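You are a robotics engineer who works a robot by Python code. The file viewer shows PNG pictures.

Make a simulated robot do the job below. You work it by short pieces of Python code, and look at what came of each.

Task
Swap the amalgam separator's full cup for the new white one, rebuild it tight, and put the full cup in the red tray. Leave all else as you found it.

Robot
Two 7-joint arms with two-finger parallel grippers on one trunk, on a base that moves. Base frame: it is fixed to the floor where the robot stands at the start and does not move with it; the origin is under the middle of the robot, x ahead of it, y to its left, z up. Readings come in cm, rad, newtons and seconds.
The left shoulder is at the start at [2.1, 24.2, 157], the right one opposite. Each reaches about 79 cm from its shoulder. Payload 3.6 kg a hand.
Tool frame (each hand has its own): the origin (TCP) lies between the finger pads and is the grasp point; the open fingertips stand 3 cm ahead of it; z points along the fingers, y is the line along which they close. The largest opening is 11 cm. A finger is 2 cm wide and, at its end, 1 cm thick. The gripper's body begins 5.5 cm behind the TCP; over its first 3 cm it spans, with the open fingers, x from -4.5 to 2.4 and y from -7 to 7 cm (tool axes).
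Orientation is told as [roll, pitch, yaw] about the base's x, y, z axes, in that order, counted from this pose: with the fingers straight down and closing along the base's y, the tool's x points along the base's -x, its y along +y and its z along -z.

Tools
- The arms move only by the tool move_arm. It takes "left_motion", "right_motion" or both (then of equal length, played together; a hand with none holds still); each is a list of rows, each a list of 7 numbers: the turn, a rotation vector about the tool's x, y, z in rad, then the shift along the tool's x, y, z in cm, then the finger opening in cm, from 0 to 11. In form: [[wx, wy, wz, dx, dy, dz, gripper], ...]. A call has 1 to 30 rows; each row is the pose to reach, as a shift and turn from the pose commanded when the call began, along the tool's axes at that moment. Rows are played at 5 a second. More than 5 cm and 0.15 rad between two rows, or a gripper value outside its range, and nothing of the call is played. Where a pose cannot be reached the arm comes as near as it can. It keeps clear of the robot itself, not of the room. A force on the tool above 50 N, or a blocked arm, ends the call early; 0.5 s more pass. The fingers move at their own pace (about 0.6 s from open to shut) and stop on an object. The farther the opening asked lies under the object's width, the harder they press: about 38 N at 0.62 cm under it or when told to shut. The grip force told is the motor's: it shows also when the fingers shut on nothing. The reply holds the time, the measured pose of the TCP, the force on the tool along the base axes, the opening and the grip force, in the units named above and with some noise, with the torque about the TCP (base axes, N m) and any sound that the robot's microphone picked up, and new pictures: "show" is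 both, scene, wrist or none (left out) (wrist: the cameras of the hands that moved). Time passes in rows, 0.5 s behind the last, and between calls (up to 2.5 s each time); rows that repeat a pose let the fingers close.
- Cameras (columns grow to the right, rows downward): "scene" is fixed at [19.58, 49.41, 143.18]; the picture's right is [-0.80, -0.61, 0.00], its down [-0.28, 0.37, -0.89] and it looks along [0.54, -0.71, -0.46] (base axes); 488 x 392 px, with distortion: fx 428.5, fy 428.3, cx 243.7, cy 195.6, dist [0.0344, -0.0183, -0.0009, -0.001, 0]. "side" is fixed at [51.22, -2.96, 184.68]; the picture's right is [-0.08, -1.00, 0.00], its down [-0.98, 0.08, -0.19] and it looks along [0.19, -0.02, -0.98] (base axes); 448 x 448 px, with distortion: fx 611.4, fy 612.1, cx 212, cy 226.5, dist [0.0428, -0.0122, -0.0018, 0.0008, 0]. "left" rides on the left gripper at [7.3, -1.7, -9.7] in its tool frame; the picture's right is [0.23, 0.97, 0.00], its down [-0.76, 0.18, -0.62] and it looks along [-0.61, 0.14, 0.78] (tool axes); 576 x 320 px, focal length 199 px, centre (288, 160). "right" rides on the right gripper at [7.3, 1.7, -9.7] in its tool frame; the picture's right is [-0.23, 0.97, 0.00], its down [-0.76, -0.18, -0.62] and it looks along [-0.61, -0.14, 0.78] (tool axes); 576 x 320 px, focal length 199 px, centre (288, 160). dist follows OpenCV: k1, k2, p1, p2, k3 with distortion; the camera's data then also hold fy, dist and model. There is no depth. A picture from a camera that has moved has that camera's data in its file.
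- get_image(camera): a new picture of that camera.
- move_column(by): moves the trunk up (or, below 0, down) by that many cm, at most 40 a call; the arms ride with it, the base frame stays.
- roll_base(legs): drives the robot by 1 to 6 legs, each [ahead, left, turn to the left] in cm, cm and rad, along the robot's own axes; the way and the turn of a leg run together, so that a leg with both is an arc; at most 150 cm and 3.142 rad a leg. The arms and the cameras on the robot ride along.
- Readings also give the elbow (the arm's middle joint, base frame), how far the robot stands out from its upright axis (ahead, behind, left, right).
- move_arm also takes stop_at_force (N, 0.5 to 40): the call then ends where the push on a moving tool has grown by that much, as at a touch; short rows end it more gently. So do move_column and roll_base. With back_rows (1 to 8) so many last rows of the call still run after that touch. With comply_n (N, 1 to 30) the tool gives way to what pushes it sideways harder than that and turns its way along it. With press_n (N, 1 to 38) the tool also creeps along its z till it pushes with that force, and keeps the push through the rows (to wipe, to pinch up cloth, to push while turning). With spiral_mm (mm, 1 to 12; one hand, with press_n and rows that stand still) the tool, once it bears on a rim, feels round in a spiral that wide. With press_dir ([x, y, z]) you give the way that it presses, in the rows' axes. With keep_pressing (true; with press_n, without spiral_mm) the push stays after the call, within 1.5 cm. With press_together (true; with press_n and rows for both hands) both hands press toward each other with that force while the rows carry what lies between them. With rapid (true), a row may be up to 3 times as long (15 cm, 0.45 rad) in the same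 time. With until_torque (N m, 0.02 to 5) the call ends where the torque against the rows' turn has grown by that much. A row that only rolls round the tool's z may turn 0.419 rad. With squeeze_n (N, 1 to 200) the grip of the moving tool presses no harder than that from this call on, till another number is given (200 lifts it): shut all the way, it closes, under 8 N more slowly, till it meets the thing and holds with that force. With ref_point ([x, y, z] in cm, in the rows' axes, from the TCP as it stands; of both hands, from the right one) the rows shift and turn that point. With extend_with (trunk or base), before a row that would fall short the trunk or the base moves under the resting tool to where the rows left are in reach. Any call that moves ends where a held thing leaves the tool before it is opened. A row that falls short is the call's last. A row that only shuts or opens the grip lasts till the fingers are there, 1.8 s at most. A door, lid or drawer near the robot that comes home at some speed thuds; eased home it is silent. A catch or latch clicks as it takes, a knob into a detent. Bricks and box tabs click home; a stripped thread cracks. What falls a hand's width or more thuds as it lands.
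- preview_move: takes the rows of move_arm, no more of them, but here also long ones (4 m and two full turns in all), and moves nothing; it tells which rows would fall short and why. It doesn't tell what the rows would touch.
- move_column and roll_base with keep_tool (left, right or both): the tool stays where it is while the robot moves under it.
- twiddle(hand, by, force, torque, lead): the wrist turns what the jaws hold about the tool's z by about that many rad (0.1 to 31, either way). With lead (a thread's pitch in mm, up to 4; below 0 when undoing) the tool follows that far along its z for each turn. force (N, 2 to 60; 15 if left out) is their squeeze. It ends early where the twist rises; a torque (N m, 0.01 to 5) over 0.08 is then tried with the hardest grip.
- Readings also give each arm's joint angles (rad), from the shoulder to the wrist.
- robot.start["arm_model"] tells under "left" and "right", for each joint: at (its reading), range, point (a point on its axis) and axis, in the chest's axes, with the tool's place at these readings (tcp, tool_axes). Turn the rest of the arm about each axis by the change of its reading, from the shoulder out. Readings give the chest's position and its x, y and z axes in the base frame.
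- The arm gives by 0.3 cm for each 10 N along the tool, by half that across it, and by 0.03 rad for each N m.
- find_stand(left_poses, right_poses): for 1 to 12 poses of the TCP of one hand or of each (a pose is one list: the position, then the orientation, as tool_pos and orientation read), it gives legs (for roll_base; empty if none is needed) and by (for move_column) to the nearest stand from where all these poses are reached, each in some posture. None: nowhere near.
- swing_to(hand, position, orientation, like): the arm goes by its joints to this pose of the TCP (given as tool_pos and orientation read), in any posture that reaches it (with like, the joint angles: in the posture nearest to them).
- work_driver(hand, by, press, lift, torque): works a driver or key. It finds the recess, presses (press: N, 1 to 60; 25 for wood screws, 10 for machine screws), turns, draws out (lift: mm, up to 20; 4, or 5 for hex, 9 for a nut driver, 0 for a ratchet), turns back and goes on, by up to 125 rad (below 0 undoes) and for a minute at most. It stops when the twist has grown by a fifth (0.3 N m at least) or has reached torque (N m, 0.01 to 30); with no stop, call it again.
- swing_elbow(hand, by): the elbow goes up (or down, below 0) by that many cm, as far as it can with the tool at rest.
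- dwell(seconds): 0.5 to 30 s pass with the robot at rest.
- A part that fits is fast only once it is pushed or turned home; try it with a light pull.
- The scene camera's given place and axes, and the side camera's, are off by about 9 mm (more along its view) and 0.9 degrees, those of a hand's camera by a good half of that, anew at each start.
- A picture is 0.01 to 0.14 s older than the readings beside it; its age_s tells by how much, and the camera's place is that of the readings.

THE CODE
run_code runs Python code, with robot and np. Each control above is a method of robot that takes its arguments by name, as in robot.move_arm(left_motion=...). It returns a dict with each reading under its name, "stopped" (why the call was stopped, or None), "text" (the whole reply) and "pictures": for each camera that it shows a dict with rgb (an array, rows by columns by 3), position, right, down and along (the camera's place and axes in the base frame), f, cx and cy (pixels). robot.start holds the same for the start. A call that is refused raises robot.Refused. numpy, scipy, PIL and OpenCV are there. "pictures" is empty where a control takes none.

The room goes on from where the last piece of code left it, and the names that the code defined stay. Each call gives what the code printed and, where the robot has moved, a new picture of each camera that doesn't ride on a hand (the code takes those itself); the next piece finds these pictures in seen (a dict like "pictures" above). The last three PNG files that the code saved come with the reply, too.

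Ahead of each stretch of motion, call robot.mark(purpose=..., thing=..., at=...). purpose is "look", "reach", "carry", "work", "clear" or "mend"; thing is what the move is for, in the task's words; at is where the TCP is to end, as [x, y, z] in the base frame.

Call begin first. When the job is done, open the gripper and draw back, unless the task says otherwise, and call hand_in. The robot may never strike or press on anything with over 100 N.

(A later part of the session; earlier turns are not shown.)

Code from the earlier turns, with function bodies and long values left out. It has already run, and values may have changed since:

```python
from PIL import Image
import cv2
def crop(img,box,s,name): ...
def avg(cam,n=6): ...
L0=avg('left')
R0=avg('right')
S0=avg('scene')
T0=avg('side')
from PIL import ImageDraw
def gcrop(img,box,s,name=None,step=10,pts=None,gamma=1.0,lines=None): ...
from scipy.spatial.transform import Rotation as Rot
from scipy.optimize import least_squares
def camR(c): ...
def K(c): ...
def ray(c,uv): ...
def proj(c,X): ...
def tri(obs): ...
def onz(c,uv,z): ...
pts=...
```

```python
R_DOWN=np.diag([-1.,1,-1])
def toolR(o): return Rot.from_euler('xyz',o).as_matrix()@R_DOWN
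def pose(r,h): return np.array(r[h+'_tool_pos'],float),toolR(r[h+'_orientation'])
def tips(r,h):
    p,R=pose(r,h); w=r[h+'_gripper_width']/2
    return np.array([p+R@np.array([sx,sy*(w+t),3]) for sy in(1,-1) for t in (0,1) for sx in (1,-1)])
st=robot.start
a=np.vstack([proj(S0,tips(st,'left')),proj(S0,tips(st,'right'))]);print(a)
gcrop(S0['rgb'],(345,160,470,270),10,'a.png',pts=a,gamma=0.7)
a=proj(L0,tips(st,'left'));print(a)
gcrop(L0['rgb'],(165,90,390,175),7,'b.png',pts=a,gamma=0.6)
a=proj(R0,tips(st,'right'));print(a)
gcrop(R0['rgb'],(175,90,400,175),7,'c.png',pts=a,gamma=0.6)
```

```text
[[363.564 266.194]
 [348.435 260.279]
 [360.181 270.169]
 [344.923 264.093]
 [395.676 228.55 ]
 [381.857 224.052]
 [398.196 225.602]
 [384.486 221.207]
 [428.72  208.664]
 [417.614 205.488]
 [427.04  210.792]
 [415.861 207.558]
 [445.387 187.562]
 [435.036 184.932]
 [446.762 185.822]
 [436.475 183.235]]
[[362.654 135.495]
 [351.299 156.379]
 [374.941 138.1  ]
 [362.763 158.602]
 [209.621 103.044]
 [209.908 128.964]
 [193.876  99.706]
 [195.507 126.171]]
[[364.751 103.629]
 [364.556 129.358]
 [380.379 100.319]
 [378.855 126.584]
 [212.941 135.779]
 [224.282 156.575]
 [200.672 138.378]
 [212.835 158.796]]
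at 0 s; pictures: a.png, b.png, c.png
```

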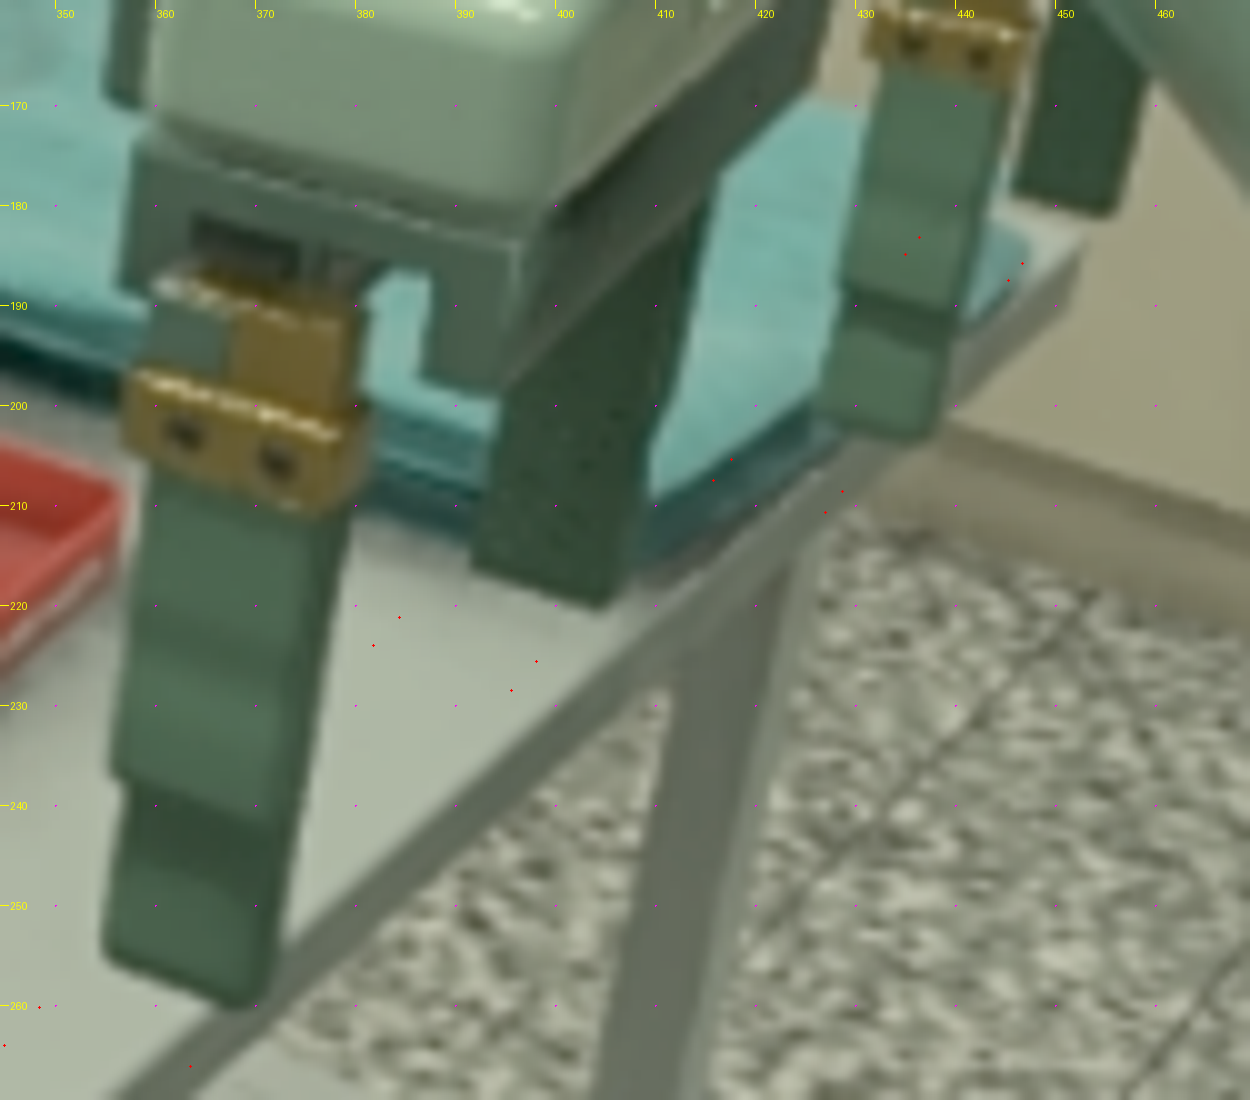

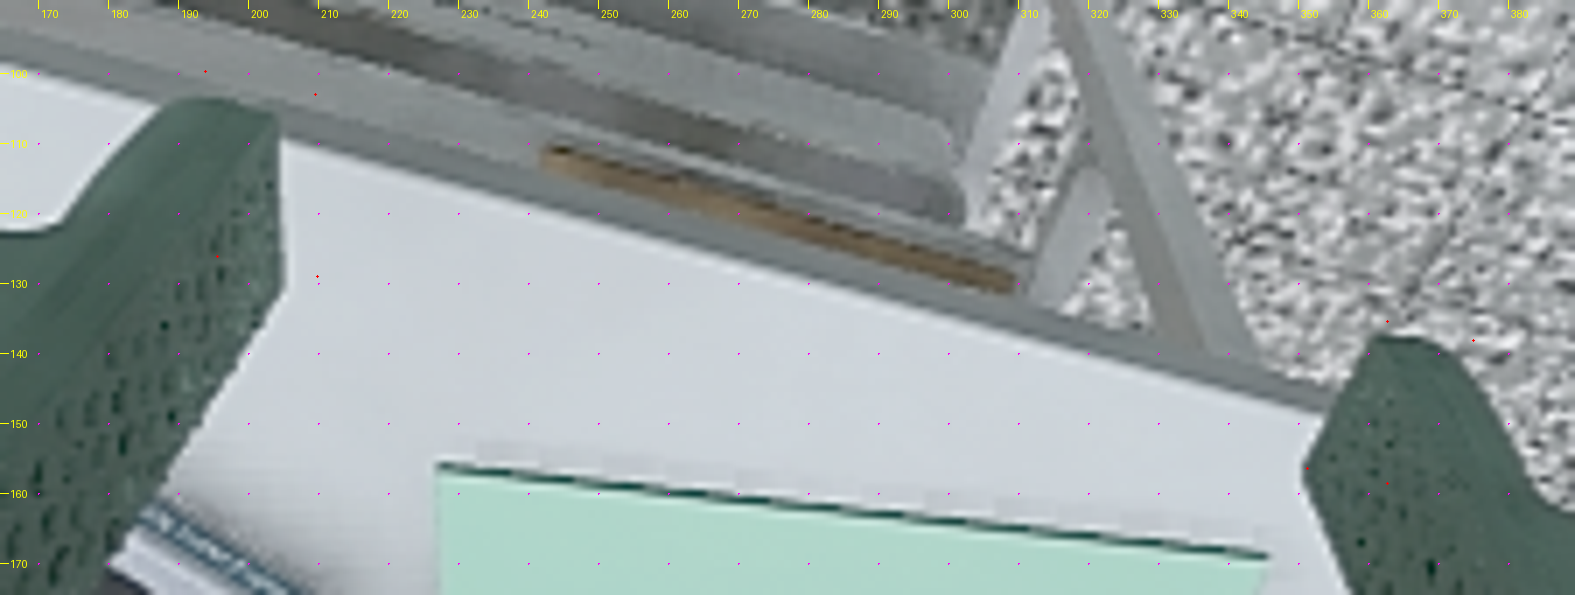

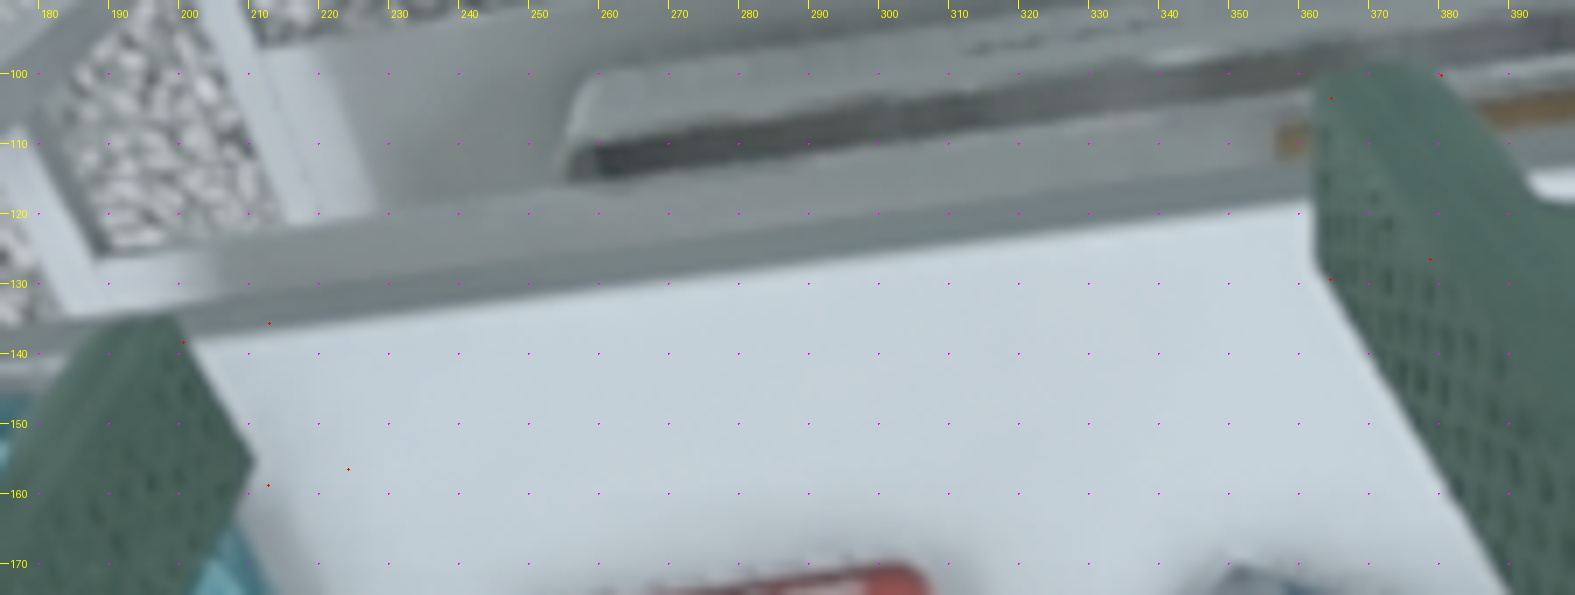

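```python
CORR={k:np.zeros(6) for k in('scene','side','left','right')}
def fix(c,name,corr=None):
    x=CORR[name] if corr is None else corr
    R=camR(c); R2=R@Rot.from_rotvec(x[:3]).as_matrix(); d=dict(c)
    d['position']=np.array(c['position'])+R@x[3:]; d['right'],d['down'],d['along']=R2.T; return d
KNOWN=[] # (name,cam,X,uv,sigma)
tl=tips(st,'left');tr=tips(st,'right')
for i,uv in zip((0,1,4,5),((360.5,137.0),(350.2,156.5),(204.3,105.3),(205.3,130.5))): KNOWN.append(('left',L0,tl[i],uv,1.0))
for i,uv in zip((0,1,4,5),((362,100.5),(362.2,127),(199.5,134.2),(211,155.5))): KNOWN.append(('right',R0,tr[i],uv,1.0))
for i,uv in zip((2,3,4,5),((369.3,261),(354.3,255.3),(405,221),(391.3,216.5))): KNOWN.append(('scene',S0,tl[i],uv,0.8))
for i,uv in zip((2,3,4,5),((437,204.3),(425.7,201.3),(455.5,181.5),(445.3,179))): KNOWN.append(('scene',S0,tr[i],uv,0.8))
OBS=[]
for k,(a,b) in pts.items(): OBS+= [(k,'scene',S0,a,0.5),(k,'side',T0,b,0.5)]
OBS+=[('matNR','left',L0,(226.6,156.9),.5),('matNL','left',L0,(345.8,169.5),.5),('bNL','left',L0,(212.2,183.2),.7),('bNR','right',R0,(353.5,176.3),.7),('cuptop','right',R0,(562.5,207.5),1.5)]
LEVEL=[['matFL','matFR','matNR','matNL'],['bFL','bNL','bNR']]
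def BA(verbose=True):
    names=sorted({o[0] for o in OBS}); cams=list(CORR)
    X0=[tri([(fix(o[2],o[1]),o[3]) for o in OBS if o[0]==n])[0] for n in names]
    x0=np.r_[np.concatenate([CORR[c] for c in cams]),np.ravel(X0)]
    def res(x):
        C={c:x[6*i:6*i+6] for i,c in enumerate(cams)}; Pn=dict(zip(names,x[24:].reshape(-1,3))); r=[]
        for n,cn,c,uv,s in OBS: r+=list((proj(fix(c,cn,C[cn]),Pn[n])[0]-uv)/s)
        for cn,c,X,uv,s in KNOWN: r+=list((proj(fix(c,cn,C[cn]),X)[0]-uv)/s)
        for c in cams:
            k=1 if c in('scene','side') else .6
            r+=list(C[c][:3]/(0.012*k))+list(C[c][3:]/(np.array([.7,.7,1.2])*k))
        for g in LEVEL:
            z=np.array([Pn[n][2] for n in g]); r+=list((z-z.mean())/0.02)
        return np.array(r)
    s=least_squares(res,x0); 
    for i,c in enumerate(cams): CORR[c]=s.x[6*i:6*i+6]
    sd=np.sqrt(np.diag(np.linalg.inv(s.jac.T@s.jac)))
    Pn=dict(zip(names,s.x[24:].reshape(-1,3)))
    if verbose:
        print('cost',2*s.cost,len(s.fun)-len(s.x), 'max',np.abs(s.fun).max())
        for c in cams: print(c,CORR[c])
        for n,e in zip(names,sd[24:].reshape(-1,3)): print(n,Pn[n],e)
    return Pn
PN=BA()
S=fix(S0,'scene');T=fix(T0,'side')
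zt=PN['matNL'][2]-.3
for uv in[(18,367),(447,367)]: print('edge',onz(T,uv,zt))
for uv in[(58,107),(305,119)]: print('card',onz(T,uv,zt))
for uv in[(290,211.5),(316,194),(358,208.5),(333,229.5)]: print('tray',onz(S,uv,zt+2.3))
```

```text
cost 25.430486774717536 58 max 1.5405509499441816
scene [-0.007 -0.018 -0.003 -0.218  0.759 -0.368]
side [ 0.008  0.005  0.002  0.236 -0.381  0.143]
left [ 0.004 -0.001  0.01   0.223 -0.073  0.241]
right [-0.008  0.009 -0.002  0.449 -0.113  0.971]
bFL [ 76.208 -17.901  87.337] [0.353 0.199 0.257]
bNL [ 66.862 -11.43   87.342] [0.286 0.18  0.256]
bNR [ 59.074 -22.735  87.341] [0.236 0.171 0.255]
cuptop [72.764 17.293 91.641] [0.337 0.268 0.268]
knob [ 67.656 -20.301 100.298] [0.274 0.202 0.229]
matFL [78.874 23.204 85.309] [0.407 0.321 0.286]
matFR [81.11  -6.69  85.308] [0.399 0.21  0.286]
matNL [56.954 21.46  85.308] [0.242 0.271 0.285]
matNR [59.256 -8.384 85.309] [0.243 0.177 0.285]
edge [51.723 27.059 85.008]
edge [ 46.154 -40.446  85.008]
card [94.818 19.337 85.008]
card [ 89.229 -22.85   85.008]
tray [ 69.879 -32.702  87.308]
tray [ 69.489 -45.387  87.308]
tray [ 56.715 -44.882  87.308]
tray [ 56.986 -31.694  87.308]
at 0 s; pictures: none, as the robot has not moved
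```

```python
def circ(cx,cy,z,r,n=60):
    t=np.linspace(0,2*np.pi,n,endpoint=False); return np.stack([cx+r*np.cos(t),cy+r*np.sin(t),np.full(n,z)],1)
C=(PN['bFL']+PN['bNR'])/2; print(C)
cx,cy=67.65,-20.3
cs=[(100.3,2.1),(97.7,2.1),(97.7,4.2),(87.5,4.35),(89.7,4.35),(93.9,2.9)]
X=np.vstack([circ(cx,cy,z,r) for z,r in cs])
gcrop(S0['rgb'],(230,175,310,265),12,'a.png',pts=proj(S,X),gamma=0.7,step=0)
gcrop(T0['rgb'],(245,180,365,300),9,'b.png',pts=proj(T,X),gamma=0.7,step=0)
X=np.vstack([circ(72.76,17.29,z,r) for z,r in[(91.64,3.0),(91.64,2.6),(85.3,3.0)]])
a=gcrop(S0['rgb'],(95,278,155,340),12,pts=proj(S,X),step=0); b=gcrop(T0['rgb'],(38,195,98,257),12,pts=proj(T,X),step=0)
def hcat(ims,name):
    W=sum(i.width for i in ims);H=max(i.height for i in ims); o=Image.new('RGB',(W,H)); x=0
    for i in ims: o.paste(i,(x,0)); x+=i.width
    o.save(name)
hcat([a,b],'c.png')
def fs(l,r):
    kw={}
    if l: kw['left_poses']=l
    if r: kw['right_poses']=r
    o=robot.find_stand(**kw); print(o['text'])
fs([[72.8,17.3,92,0,0,0],[67.6,-20.3,94,0,0,-.7],[67.6,-20.3,104,0,0,-.7]],[[67.6,-20.3,100,0,0,0],[67.6,-20.3,114,0,0,0],[63.3,-38.6,92,0,0,0]])
fs([[72.8,17.3,92,0,0,0],[67.6,-20.3,94,0,0,-.7],[67.6,-20.3,104,0,0,-.7],[63.3,-38.6,92,0,0,-.9]],[[67.6,-20.3,100,0,0,0],[67.6,-20.3,114,0,0,0]])
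```

```text
[ 67.641 -20.318  87.339]
legs: [[22.5, -15.0, 0.0]]
by: -40.0
legs: [[30.0, -22.5, 0.0]]
by: -40.0
at 0 s; pictures: scene, side, a.png, b.png, c.png
```

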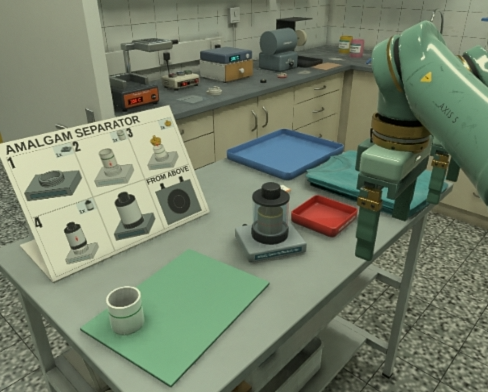

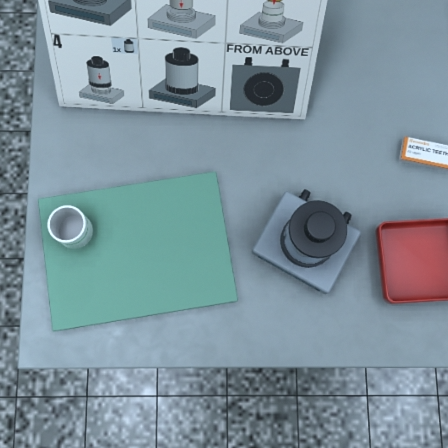

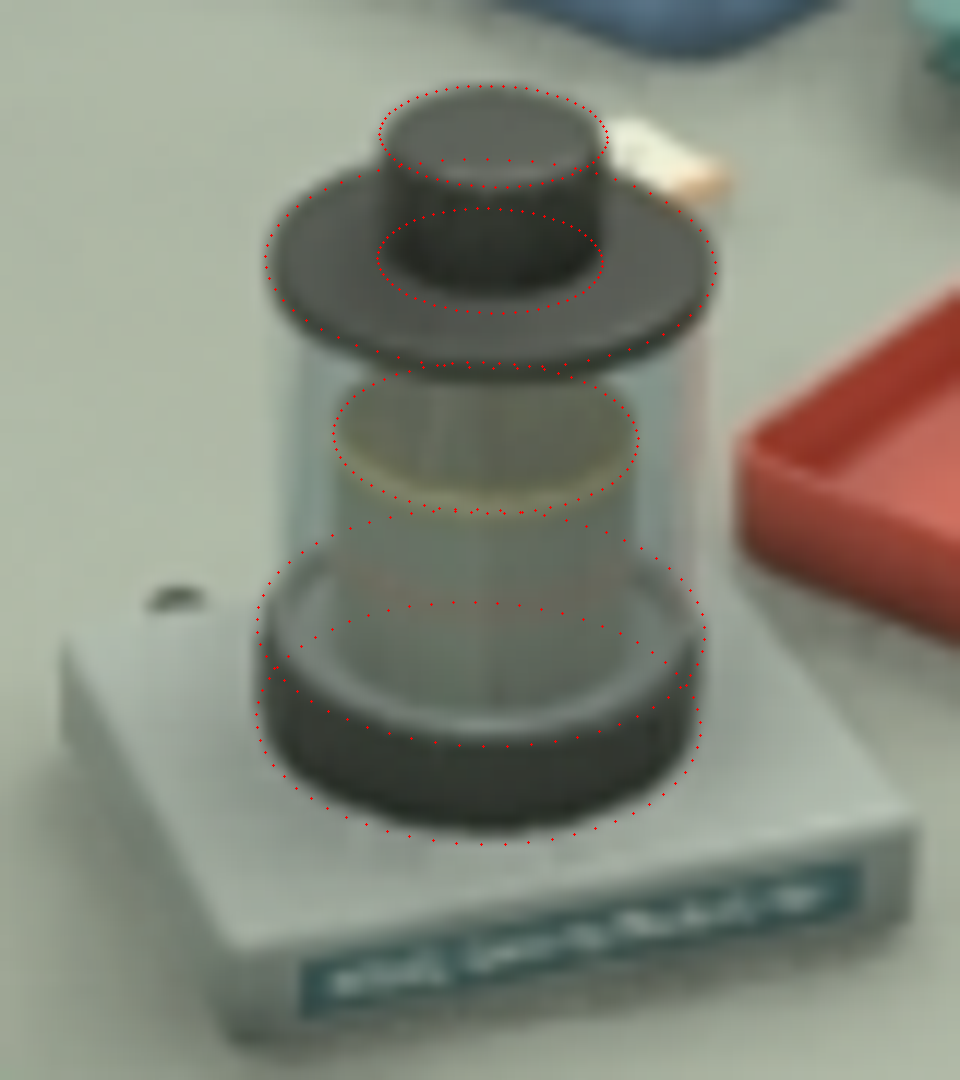

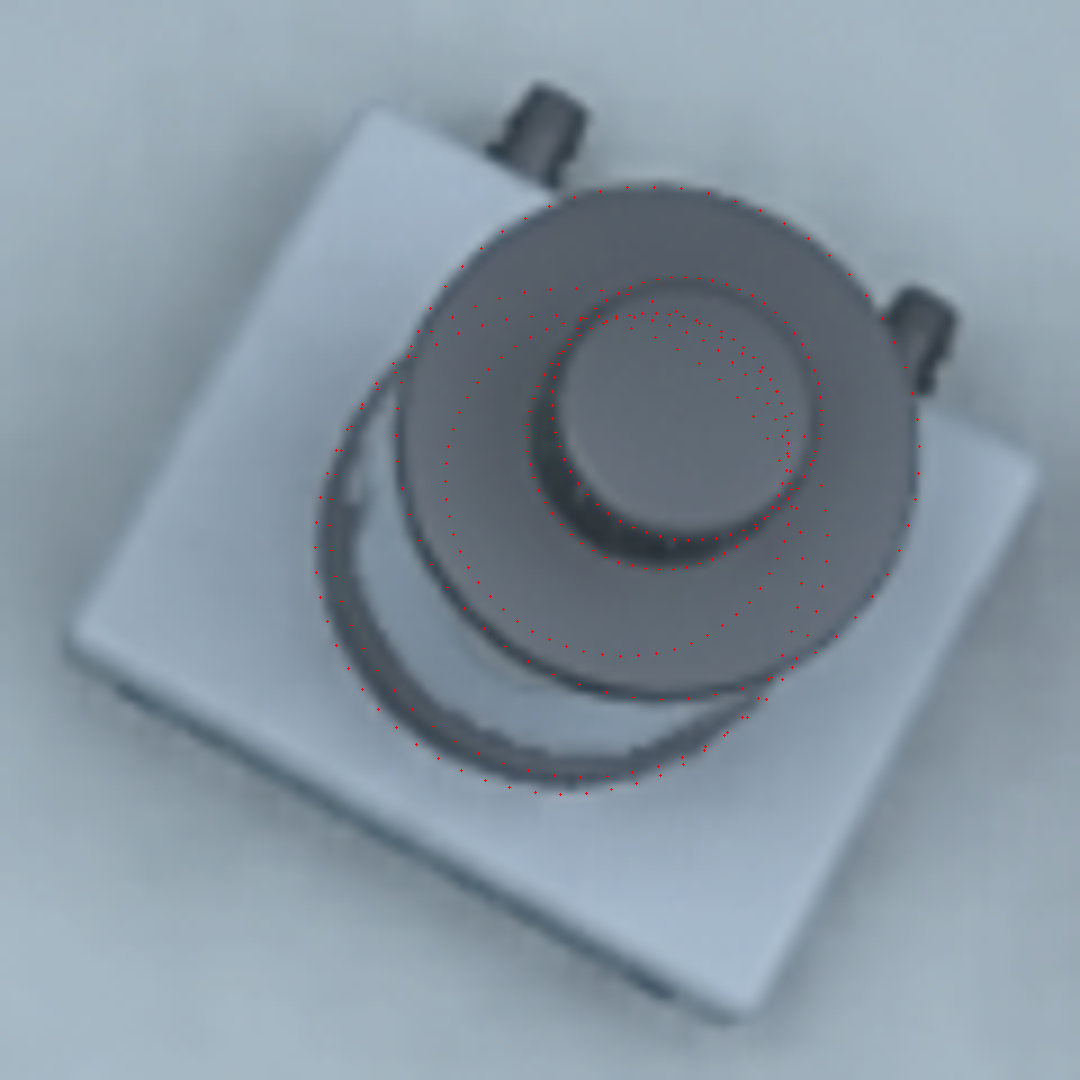

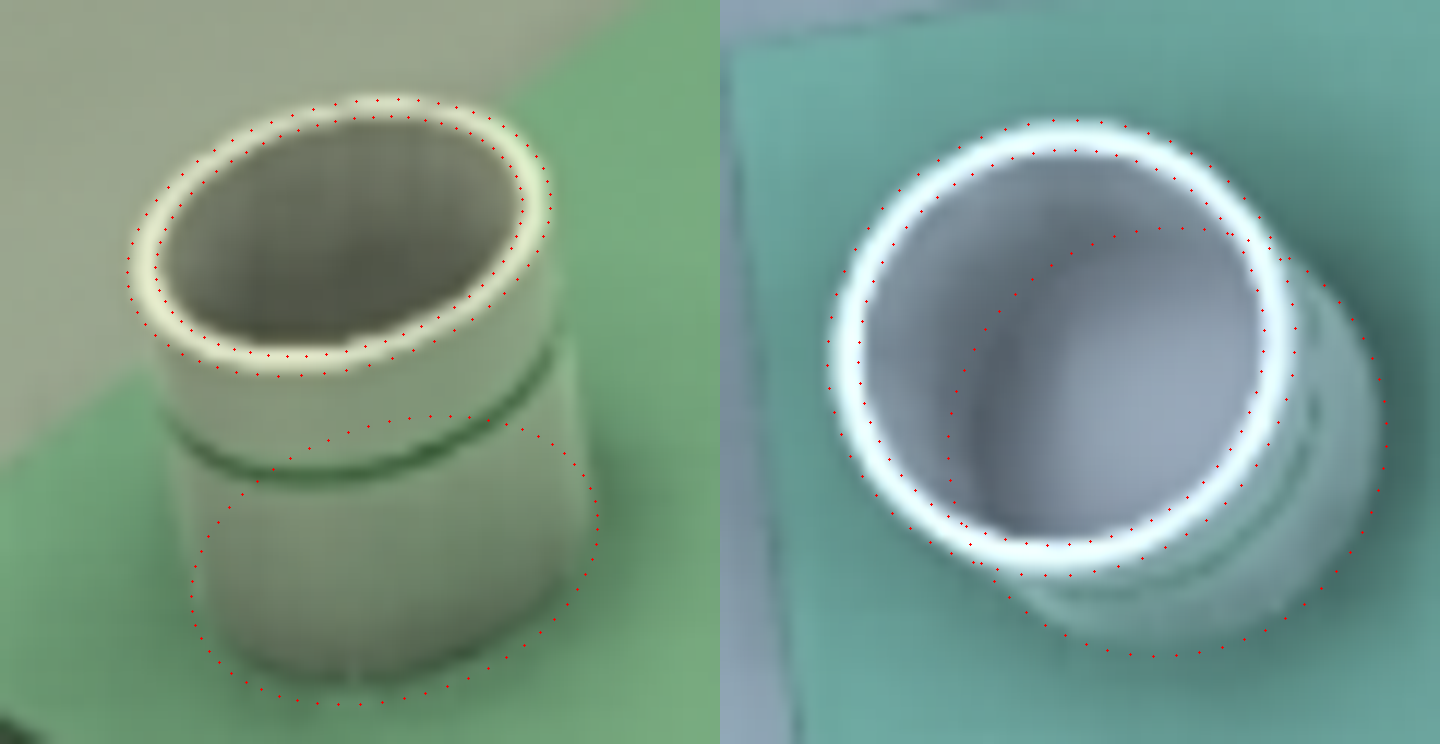

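```python
AM=st['arm_model']
def fk(h,q,allp=False):
    m=AM[h]; R=np.eye(3); t=np.zeros(3); P_=[];A_=[]
    for i in range(7):
        a=np.array(m['axis'][i]);a=a/np.linalg.norm(a);p=np.array(m['point'][i])
        P_.append(R@p+t);A_.append(R@a)
        Ri=Rot.from_rotvec(a*(q[i]-m['at'][i])).as_matrix(); t=R@(p-Ri@p)+t; R=R@Ri
    x=R@np.array(m['tcp'])+t; Rt=R@np.array(m['tool_axes']).T
    return (x,Rt,np.array(P_),np.array(A_)) if allp else (x,Rt)
def ik(h,p,R,q0,n=60):
    q=np.array(q0,float); rg=np.array(AM[h]['range'])
    for it in range(n):
        x,Rt,P_,A_=fk(h,q,True); e=np.r_[(p-x)/30,Rot.from_matrix(R@Rt.T).as_rotvec()]
        if np.linalg.norm(e)<1e-3: break
        J=np.vstack([np.cross(A_,x-P_).T/30,A_.T])
        w=np.clip(np.minimum(q-rg[:,0],rg[:,1]-q)/0.4,0.05,1)
        dq=w*(J.T@np.linalg.solve((J*w)@J.T+1e-3*np.eye(6),e)); dq*=min(1,0.2/np.abs(dq).max())
        q=np.clip(q+dq,rg[:,0]+.02,rg[:,1]-.02)
    return q,np.linalg.norm(e)
def simpath(h,chest,q,wps,head=0):
    Rc=Rot.from_euler('z',head).as_matrix()
    for w in wps:
        x,R=fk(h,q); p=Rc.T@(np.array(w[:3])-chest); R2=Rc.T@toolR(w[3:6]); rv=Rot.from_matrix(R2@R.T).as_rotvec()
        for s in np.linspace(0,1,9)[1:]: q,e=ik(h,x+s*(p-x),Rot.from_rotvec(s*rv).as_matrix()@R,q)
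        P_=fk(h,q,True)[2]
        print(h,w,'err %.3f'%e,np.round(q,2),'elbow',np.round(Rc@P_[3]+chest),'ext %.1f'%np.linalg.norm(P_[5]-P_[1]))
    return q
for ch in([19,-15,128],[22,-20,128]):
    ch=np.array(ch,float);print(ch)
    simpath('left',ch,st['left_joint angles'],[[ch[0]+35,ch[1],114,0,0,0],[67.6,-20.3,97,0,0,0],[67.6,-20.3,104,0,0,-.7],[67.6,-20.3,93,0,0,-.7],[63.3,-38.6,92,0,0,-.9],[72.8,17.3,91,0,0,0]])
    simpath('right',ch,st['right_joint angles'],[[ch[0]+35,ch[1]-32,108,0,0,0],[67.6,-20.3,101,0,0,0],[67.6,-20.3,101,0,0,1],[67.6,-20.3,101,0,0,2],[67.6,-20.3,101,0,0,0],[67.6,-20.3,114,0,0,0],[63.3,-38.6,92,0,0,0]])
gcrop(S0['rgb'],(200,200,488,392),5,'a.png',gamma=0.7,step=20)
gcrop(L0['rgb'],(0,0,400,170),4,'b.png',gamma=0.7,step=20)
gcrop(R0['rgb'],(40,0,576,170),3,'c.png',gamma=0.7,step=20)
```

```text
[ 19. -15. 128.]
left [np.float64(54.0), np.float64(-15.0), 114, 0, 0, 0] err 1.432 [ 0.59 -0.38 -0.08  2.08 -0.33 -2.84  0.79] elbow [ 39.  -3. 106.] ext 35.4
left [67.6, -20.3, 97, 0, 0, 0] err 0.000 [ 0.89 -0.35 -0.57  0.91  1.08 -2.29  1.51] elbow [ 45.  -3. 112.] ext 56.5
left [67.6, -20.3, 104, 0, 0, -0.7] err 0.001 [ 0.98 -0.35 -0.54  1.    1.37 -2.62  1.09] elbow [ 46.  -3. 114.] ext 55.4
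left [67.6, -20.3, 93, 0, 0, -0.7] err 0.000 [ 0.89 -0.31 -0.68  0.81  1.05 -2.08  0.71] elbow [ 45.  -2. 111.] ext 57.5
left [63.3, -38.6, 92, 0, 0, -0.9] err 0.852 [ 1.18 -0.38 -1.56  0.41  1.69 -1.62  0.66] elbow [ 47.  -5. 117.] ext 59.9
left [72.8, 17.3, 91, 0, 0, 0] err 0.000 [ 1.17  0.62 -1.43  1.    1.81 -1.57  0.85] elbow [ 46.  25. 118.] ext 55.5
right [np.float64(54.0), np.float64(-47.0), 108, 0, 0, 0] err 0.326 [ 0.64  0.95 -0.43  2.15  2.84  2.84  2.52] elbow [ 35. -64. 114.] ext 33.9
right [67.6, -20.3, 101, 0, 0, 0] err 0.000 [ 0.91  0.03 -0.74  1.32  2.69  2.63  2.83] elbow [ 47. -38. 111.] ext 50.9
right [67.6, -20.3, 101, 0, 0, 1] err 0.000 [ 0.94  0.07 -0.81  1.32  2.84  2.55  1.94] elbow [ 47. -39. 111.] ext 50.9
right [67.6, -20.3, 101, 0, 0, 2] err 0.000 [ 0.94  0.07 -0.81  1.32  2.84  2.55  0.95] elbow [ 47. -39. 111.] ext 50.9
right [67.6, -20.3, 101, 0, 0, 0] err 0.000 [ 0.89  0.01 -0.69  1.32  2.6   2.68  2.76] elbow [ 47. -38. 110.] ext 50.9
right [67.6, -20.3, 114, 0, 0, 0] err 0.111 [ 1.27  0.12 -0.91  1.35  2.84  2.84  2.8 ] elbow [ 51. -41. 120.] ext 50.6
right [63.3, -38.6, 92, 0, 0, 0] err 0.000 [ 0.52  0.4  -0.48  1.62  2.79  2.44  2.68] elbow [ 38. -50. 104.] ext 45.6
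[ 22. -20. 128.]
left [np.float64(57.0), np.float64(-20.0), 114, 0, 0, 0] err 1.432 [ 0.59 -0.38 -0.08  2.08 -0.33 -2.84  0.79] elbow [ 42.  -8. 106.] ext 35.4
left [67.6, -20.3, 97, 0, 0, 0] err 0.000 [ 0.65 -0.34 -0.39  1.29  1.12 -2.69  1.64] elbow [ 44.  -7. 106.] ext 51.5
left [67.6, -20.3, 104, 0, 0, -0.7] err 0.000 [ 0.95 -0.07 -0.79  1.36  1.95 -2.84  1.51] elbow [ 50.  -0. 112.] ext 50.3
left [67.6, -20.3, 93, 0, 0, -0.7] err 0.000 [ 0.66 -0.22 -0.55  1.22  1.1  -2.42  0.85] elbow [ 44.  -4. 106.] ext 52.5
left [63.3, -38.6, 92, 0, 0, -0.9] err 0.365 [ 1.16 -0.38 -1.57  0.53  1.7  -1.64  0.69] elbow [ 50. -10. 117.] ext 59.5
left [72.8, 17.3, 91, 0, 0, 0] err 0.000 [ 1.15  0.79 -1.44  1.14  1.82 -1.54  0.81] elbow [ 46.  24. 118.] ext 53.7
right [np.float64(57.0), np.float64(-52.0), 108, 0, 0, 0] err 0.326 [ 0.64  0.95 -0.43  2.15  2.84  2.84  2.52] elbow [ 38. -69. 114.] ext 33.9
right [67.6, -20.3, 101, 0, 0, 0] err 0.000 [ 0.9  -0.04 -0.82  1.36  2.68  2.65  2.94] elbow [ 50. -41. 110.] ext 50.4
right [67.6, -20.3, 101, 0, 0, 1] err 0.000 [ 0.94 -0.01 -0.88  1.36  2.84  2.56  2.07] elbow [ 50. -42. 111.] ext 50.4
right [67.6, -20.3, 101, 0, 0, 2] err 0.000 [ 0.94 -0.01 -0.88  1.36  2.84  2.56  1.07] elbow [ 50. -42. 111.] ext 50.4
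right [67.6, -20.3, 101, 0, 0, 0] err 0.001 [ 0.88 -0.06 -0.78  1.36  2.59  2.71  2.87] elbow [ 49. -40. 110.] ext 50.4
right [67.6, -20.3, 114, 0, 0, 0] err 0.134 [ 1.27  0.03 -0.95  1.38  2.84  2.84  2.93] elbow [ 54. -43. 120.] ext 50.0
right [63.3, -38.6, 92, 0, 0, 0] err 0.000 [ 0.51  0.39 -0.61  1.74  2.81  2.47  2.85] elbow [ 40. -55. 103.] ext 43.2
at 0 s; pictures: a.png, b.png, c.png
```

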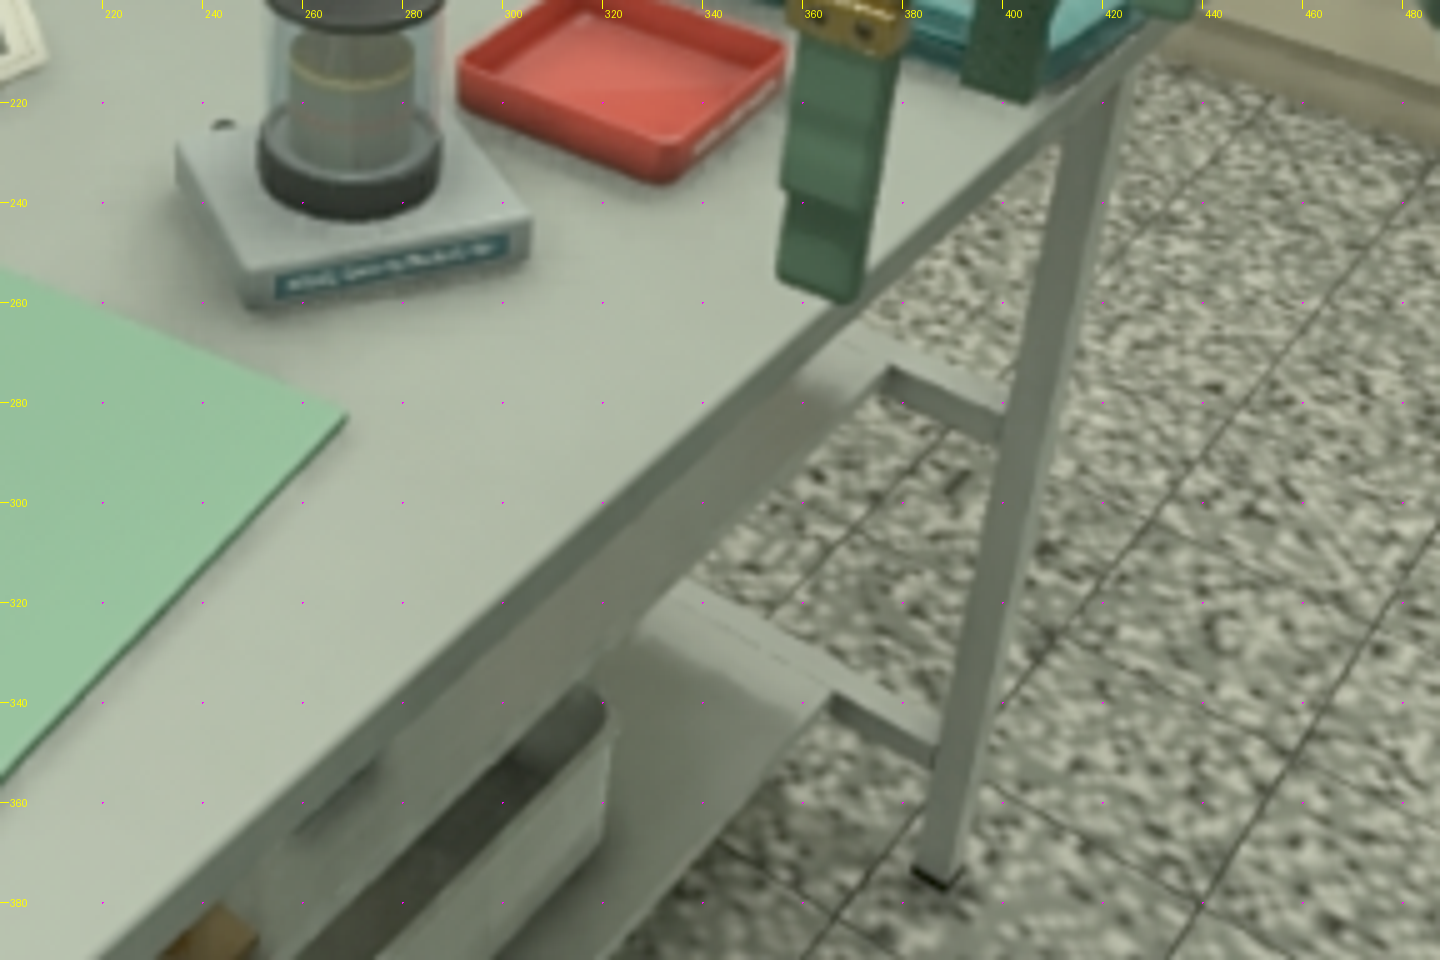

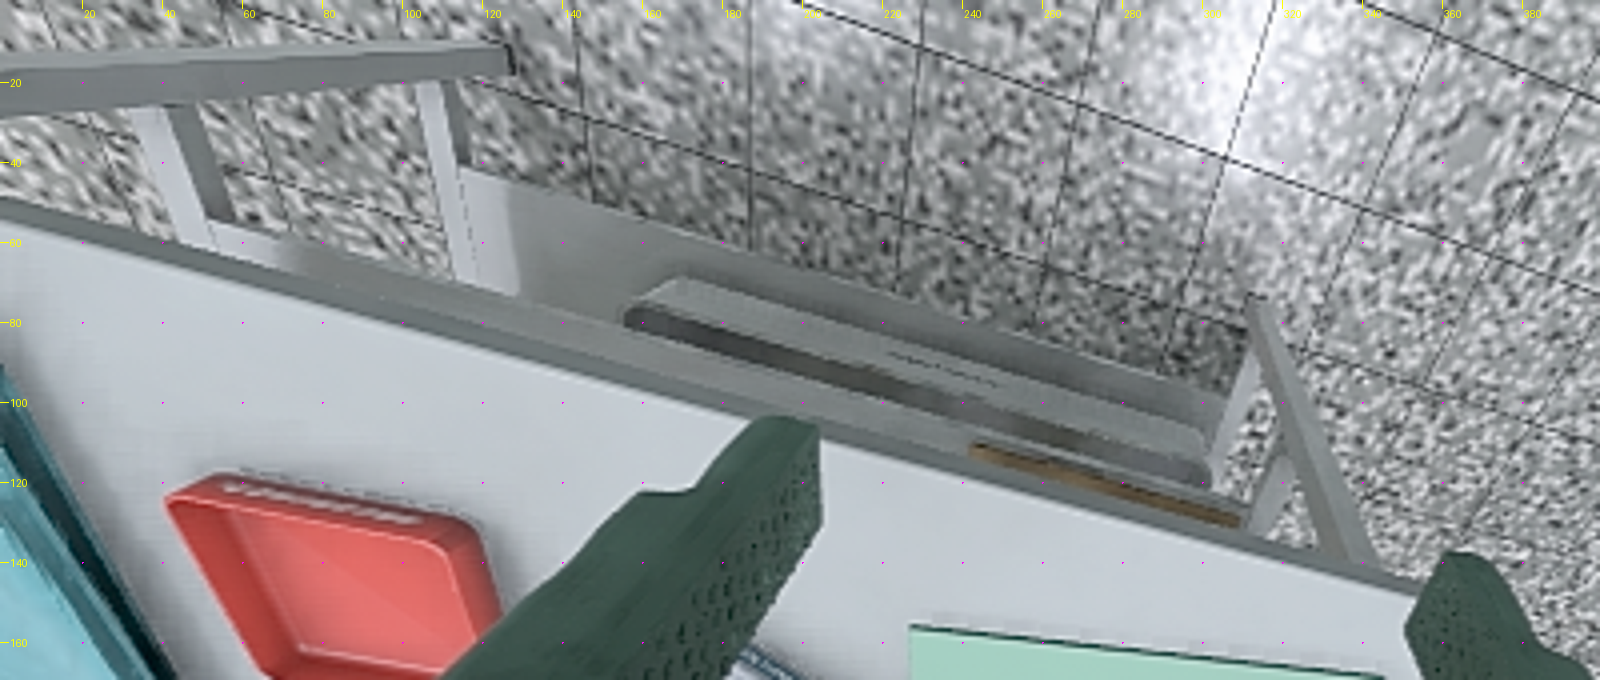

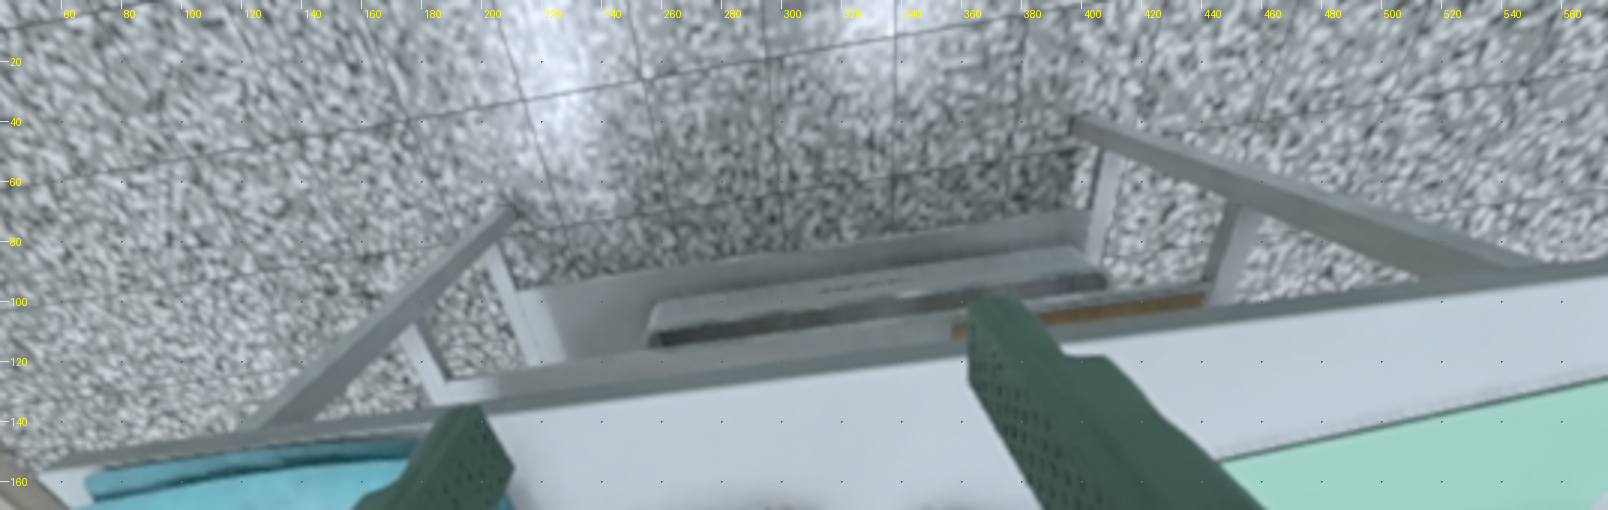

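```python
OBS+=[('sh1','scene',S0,(366.5,338),1),('sh1','left',L0,(113.7,41.3),1),('sh1','right',R0,(211.7,96.5),1),
      ('sh2','scene',S0,(377.3,272.7),1),('sh2','left',L0,(50.5,53.7),1),('sh2','right',R0,(188.2,126.5),1)]
PN=BA(); S=fix(S0,'scene');T=fix(T0,'side')
print('foot',onz(S,(388,377.5),0),onz(fix(L0,'left'),(313,73),0))
from scipy.optimize import minimize
def best(h,chest,w,q0,head=0):
    Rc=Rot.from_euler('z',head).as_matrix(); p=Rc.T@(np.array(w[:3])-chest); R=Rc.T@toolR(w[3:6]); rg=np.array(AM[h]['range'])
    def eq(x):
        a,Rt=fk(h,np.r_[x[:6],0]); return np.r_[(a-p)/30,(R.T@Rt[:,2])[:2]]
    s=minimize(lambda x:-x[6],np.r_[q0[:6],0],constraints=[{'type':'eq','fun':eq},{'type':'ineq','fun':lambda x:np.r_[x[:6]-rg[:6,0]-x[6],rg[:6,1]-x[:6]-x[6]]}],method='SLSQP',options={'maxiter':40})
    return (round(s.x[6],2) if np.linalg.norm(eq(s.x))<1e-3 else -1),s.x[:6]
ql=np.array([.9,-.1,-.7,1,1.3,-2.2]);qr=np.array([.9,0,-.5,1.2,2.5,2.3])
for ch in([19,-15,130],[19,-15,135],[19,-20,130],[19,-20,135],[19,-10,135],[21,-18,138]):
    ch=np.array(ch,float)
    print(ch,'L',[best('left',ch,w+[0,0,0],ql,-.08)[0] for w in([67.6,-20.3,101],[67.6,-20.3,113],[67.6,-20.3,93],[72.8,17.3,91])],
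      'R',[best('right',ch,w+[0,0,0],qr,-.08)[0] for w in([67.6,-20.3,101],[67.6,-20.3,113],[67.6,-20.3,93],[63.3,-38.6,91],[63,-4,90])])
```

```text
cost 27.77385779513533 64 max 1.6748057440137898
scene [-0.006 -0.019 -0.003 -0.216  0.783 -0.418]
side [ 0.008  0.005  0.002  0.209 -0.405  0.103]
left [ 0.004  0.001  0.012  0.179 -0.07   0.245]
right [-0.009  0.009 -0.003  0.453 -0.127  0.962]
bFL [ 76.203 -17.86   87.35 ] [0.347 0.183 0.256]
bNL [ 66.848 -11.387  87.354] [0.281 0.156 0.255]
bNR [ 59.071 -22.707  87.353] [0.234 0.159 0.254]
cuptop [72.753 17.338 91.648] [0.332 0.241 0.267]
knob [ 67.653 -20.262 100.32 ] [0.271 0.19  0.228]
matFL [78.854 23.253 85.33 ] [0.401 0.293 0.285]
matFR [81.099 -6.643 85.329] [0.394 0.187 0.285]
matNL [56.934 21.508 85.33 ] [0.239 0.24  0.284]
matNR [59.233 -8.335 85.33 ] [0.239 0.147 0.284]
sh1 [ 59.409 -77.984  12.541] [0.808 1.664 2.263]
sh2 [ 59.268 -78.089  44.907] [0.739 1.555 1.598]
foot [ 47.891 -76.307   0.   ] [55.679 21.997  0.   ]
[ 19. -15. 130.] L [np.float64(0.43), np.float64(0.46), np.float64(0.37), np.float64(1.05)] R [np.float64(0.28), np.float64(0.05), np.float64(0.22), np.float64(0.43), np.float64(-0.19)]
[ 19. -15. 135.] L [np.float64(0.4), np.float64(0.45), np.float64(0.29), np.float64(0.88)] R [np.float64(0.24), np.float64(0.15), np.float64(0.17), np.float64(0.41), -1]
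[ 19. -20. 130.] L [np.float64(0.6), np.float64(0.62), np.float64(0.55), np.float64(0.97)] R [np.float64(0.17), np.float64(0.11), np.float64(0.12), np.float64(0.44), -1]
[ 19. -20. 135.] L [np.float64(0.57), np.float64(0.62), np.float64(0.49), np.float64(0.78)] R [np.float64(0.14), np.float64(0.2), np.float64(0.06), np.float64(0.38), -1]
[ 19. -10. 135.] L [np.float64(0.19), np.float64(0.27), -1, np.float64(0.92)] R [np.float64(0.33), np.float64(0.11), np.float64(0.25), np.float64(0.44), np.float64(-0.04)]
[ 21. -18. 138.] L [np.float64(0.52), np.float64(0.58), np.float64(0.42), np.float64(0.86)] R [np.float64(0.2), np.float64(0.2), np.float64(0.13), np.float64(0.38), -1]
at 0 s; pictures: none, as the robot has not moved
```

```python
from scipy.spatial.transform import Slerp
LAST=st
CMD={h:[*pose(st,h),11.0] for h in('left','right')}
def sync(r,hs=('left','right')):
    for h in hs: CMD[h][0],CMD[h][1]=pose(r,h)
def yawR(y): return toolR([0,0,y])
def dense(h,wps,blend=4.):
    # wps: (pos,R,grip); corners are rounded
    Ps=[CMD[h][0]]+[np.array(w[0],float) for w in wps]; Rs=[CMD[h][1]]+[w[1] for w in wps]; G=[CMD[h][2]]+[w[2] for w in wps]
    Ls=[max(np.linalg.norm(Ps[i+1]-Ps[i]),30*np.linalg.norm(Rot.from_matrix(Rs[i].T@Rs[i+1]).as_rotvec()),1e-3) for i in range(len(wps))]
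    s=np.r_[0,np.cumsum(Ls)]; sl=Slerp(s,Rot.from_matrix(Rs)); Ps=np.array(Ps)
    lin=lambda u:np.array([np.interp(u,s,Ps[:,k]) for k in range(3)])
    def f(u):
        u=min(max(u,0),s[-1]); p=lin(u)
        for i in range(1,len(s)-1):
            b=min(blend,Ls[i-1]/2,Ls[i]/2)
            if abs(u-s[i])<b:
                t=(u-s[i]+b)/(2*b); p=(1-t)**2*lin(s[i]-b)+2*t*(1-t)*Ps[i]+t*t*lin(s[i]+b)
        return p,sl(u).as_matrix(),float(np.interp(u,s,G))
    return f,s[-1]
def prof(n):
    v=np.minimum(1,np.minimum(np.arange(1,n+1),np.arange(n,0,-1))/2.5); return np.cumsum(v)/v.sum()
def plan(step=3.8,blend=4.,**hw):
    F={h:dense(h,w,blend) for h,w in hw.items()}; L=max(v[1] for v in F.values()); n=1
    while np.diff(np.r_[0,prof(n)]).max()*L>step: n+=1
    out={};end={}
    for h,(f,l) in F.items():
        p0,R0_,_=CMD[h]; rows=[]
        for u in prof(n):
            p,R,g=f(u*l); rows.append([float(x) for x in np.r_[Rot.from_matrix(R0_.T@R).as_rotvec(),R0_.T@(p-p0),g]])
        out[h+'_motion']=rows; end[h]=list(f(l))
    return out,end
def brief(r,hs=('left','right')):
    print('t',r['clock'],'stopped',r['stopped'])
    for h in hs: print(' ',h,r[h+'_tool_pos'],r[h+'_orientation'],'F',r[h+'_wrist_force'],'M',r[h+'_moment'],'w',r[h+'_gripper_width'],'g',r[h+'_grip_force'],'q',np.round(r[h+'_joint angles'],2))
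    ex=[l for l in r['text'].split('\n') if l.split(':')[0] not in st]
    if ex: print('  ',ex)
def go(step=3.8,blend=4.,opts={},**hw):
    global LAST
    rows,end=plan(step,blend,**hw); r=robot.move_arm(**rows,**opts); LAST=r
    for h in hw: CMD[h]=end[h]
    if r['stopped']: sync(r,list(hw))
    brief(r,list(hw)); return r
def prev(step=3.8,blend=4.,**hw):
    rows,end=plan(step,blend,**hw); print(len(list(rows.values())[0]),'rows:',robot.preview_move(**rows)['text'])
HEAD=-0.08; BASE=np.array([18.5,-16,0]); Rh=Rot.from_euler('z',HEAD).as_matrix()
pl=Rh.T@(np.array([64.5,-18,112])-BASE); pr=Rh.T@(np.array([60,-50,105])-BASE); print(pl,pr)
prev(left=[(pl,yawR(-.5),8)],right=[(pr,yawR(0.3),9)])
q=simpath('left',np.array([0,0,157.]),st['left_joint angles'],[[*pl,0,0,-.5]]); simpath('left',np.array([0,0,132.]),q,[[*pl,0,0,-.5]])
q=simpath('right',np.array([0,0,157.]),st['right_joint angles'],[[*pr,0,0,.3]]); simpath('right',np.array([0,0,132.]),q,[[*pr,0,0,.3]])
```

```text
[ 46.013   1.682 112.   ] [ 44.084 -30.575 105.   ]
6 rows: every row is in reach
left [np.float64(46.01270787785884), np.float64(1.6824725099767046), np.float64(112.0), 0, 0, -0.5] err 0.000 [ 0.68 -0.1  -0.78  0.96  1.   -1.87  0.78] elbow [ 23.  19. 134.] ext 55.9
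left [np.float64(46.01270787785884), np.float64(1.6824725099767046), np.float64(112.0), 0, 0, -0.5] err 0.000 [ 1.09  0.04 -0.89  1.41  2.19 -2.84  1.81] elbow [ 31.  23. 119.] ext 49.5
right [np.float64(44.08437040651057), np.float64(-30.57479821456839), np.float64(105.0), 0, 0, 0.3] err 0.000 [ 0.38 -0.02  0.26  1.12  2.46  1.8   2.05] elbow [ 16. -24. 129.] ext 53.9
right [np.float64(44.08437040651057), np.float64(-30.57479821456839), np.float64(105.0), 0, 0, 0.3] err 0.001 [ 0.63  0.6  -0.4   1.73  2.69  2.84  2.04] elbow [ 20. -41. 112.] ext 43.4
at 0 s; pictures: scene, side
```

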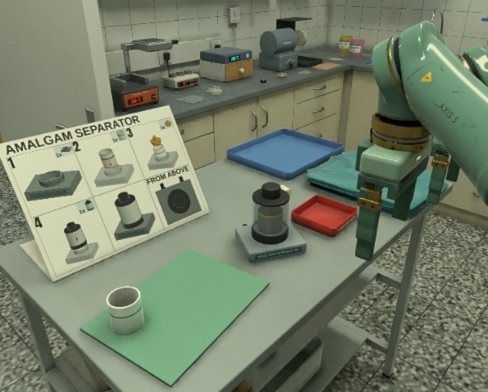

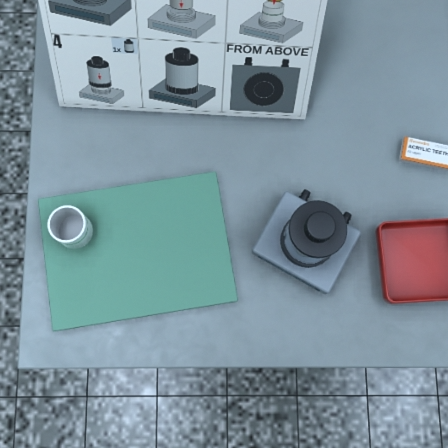

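```python
pl=Rh.T@(np.array([66,-19.3,109])-BASE); pr=Rh.T@(np.array([61,-48,102])-BASE)
robot.mark(purpose='reach',thing="amalgam separator's cover",at=[66,-19.3,109])
r=go(left=[(pl,yawR(-.6),8)],right=[(pr,yawR(0.3),9)])
r1=r; L1=avg('left',3);R1=avg('right',3);S1=avg('scene',3);T1=avg('side',3)
r=robot.move_column(by=-22,keep_tool='both'); print(r['text'])
hcat([gcrop(L1['rgb'],(0,0,576,320),2,step=0)],'a.png');hcat([gcrop(R1['rgb'],(0,0,576,320),2,step=0)],'b.png')
```

```text
t 2.7 stopped None
  left [47.77, 0.59, 109.13] [0.002, 0.005, -0.6] F [-0.3, 0.0, -0.8] M [-0.03, 0.0, -0.02] w 7.92 g 0.1 q [ 0.79 -0.2  -0.83  0.61  0.93 -1.61  0.52]
  right [44.85, -28.43, 102.1] [-0.001, 0.001, 0.304] F [0.2, -0.8, 0.2] M [0.01, 0.02, 0.0] w 9.02 g 0.1 q [ 0.43 -0.06  0.29  0.96  2.48  1.63  2.14]
   ["left joints allow a turn about the tool's z of: [3.491, -2.443]", "right joints allow a turn about the tool's z of: [1.047, -5.411]"]
clock: 6.7
left_tool_pos: [47.76, 0.42, 109.11]
left_orientation: [0.002, 0.005, -0.6]
left_wrist_force: [-0.3, 0.6, -0.9]
left_moment: [0.01, 0.01, -0.02]
left_gripper_width: 7.92
left_grip_force: 0.1
left_joint angles: [0.916, -0.101, -0.707, 1.347, 1.838, -2.871, 1.538]
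left_elbow: [28.47, 19.15, 116.91]
right_tool_pos: [44.94, -28.61, 102.17]
right_orientation: [0.001, 0.002, 0.3]
right_wrist_force: [0.3, -0.3, -0.9]
right_moment: [0.02, -0.01, 0.0]
right_gripper_width: 9.02
right_grip_force: 0.0
right_joint angles: [0.497, 0.374, -0.223, 1.712, 2.337, 2.864, 1.836]
right_elbow: [18.71, -34.75, 109.86]
trunk travel left (down, up): [-46.3, 30.0]
robot x, y, heading: [0.01, -0.16, -0.001]
stands out: [53.6, 27.0, 30.1, 41.7]
chest position: [1.47, -0.0, 135.09]
chest axes: [[0.9991, 0.0, -0.0415], [0.0, 1.0, 0.0002], [0.0415, -0.0002, 0.9991]]
at 7 s; pictures: scene, side, a.png, b.png
```

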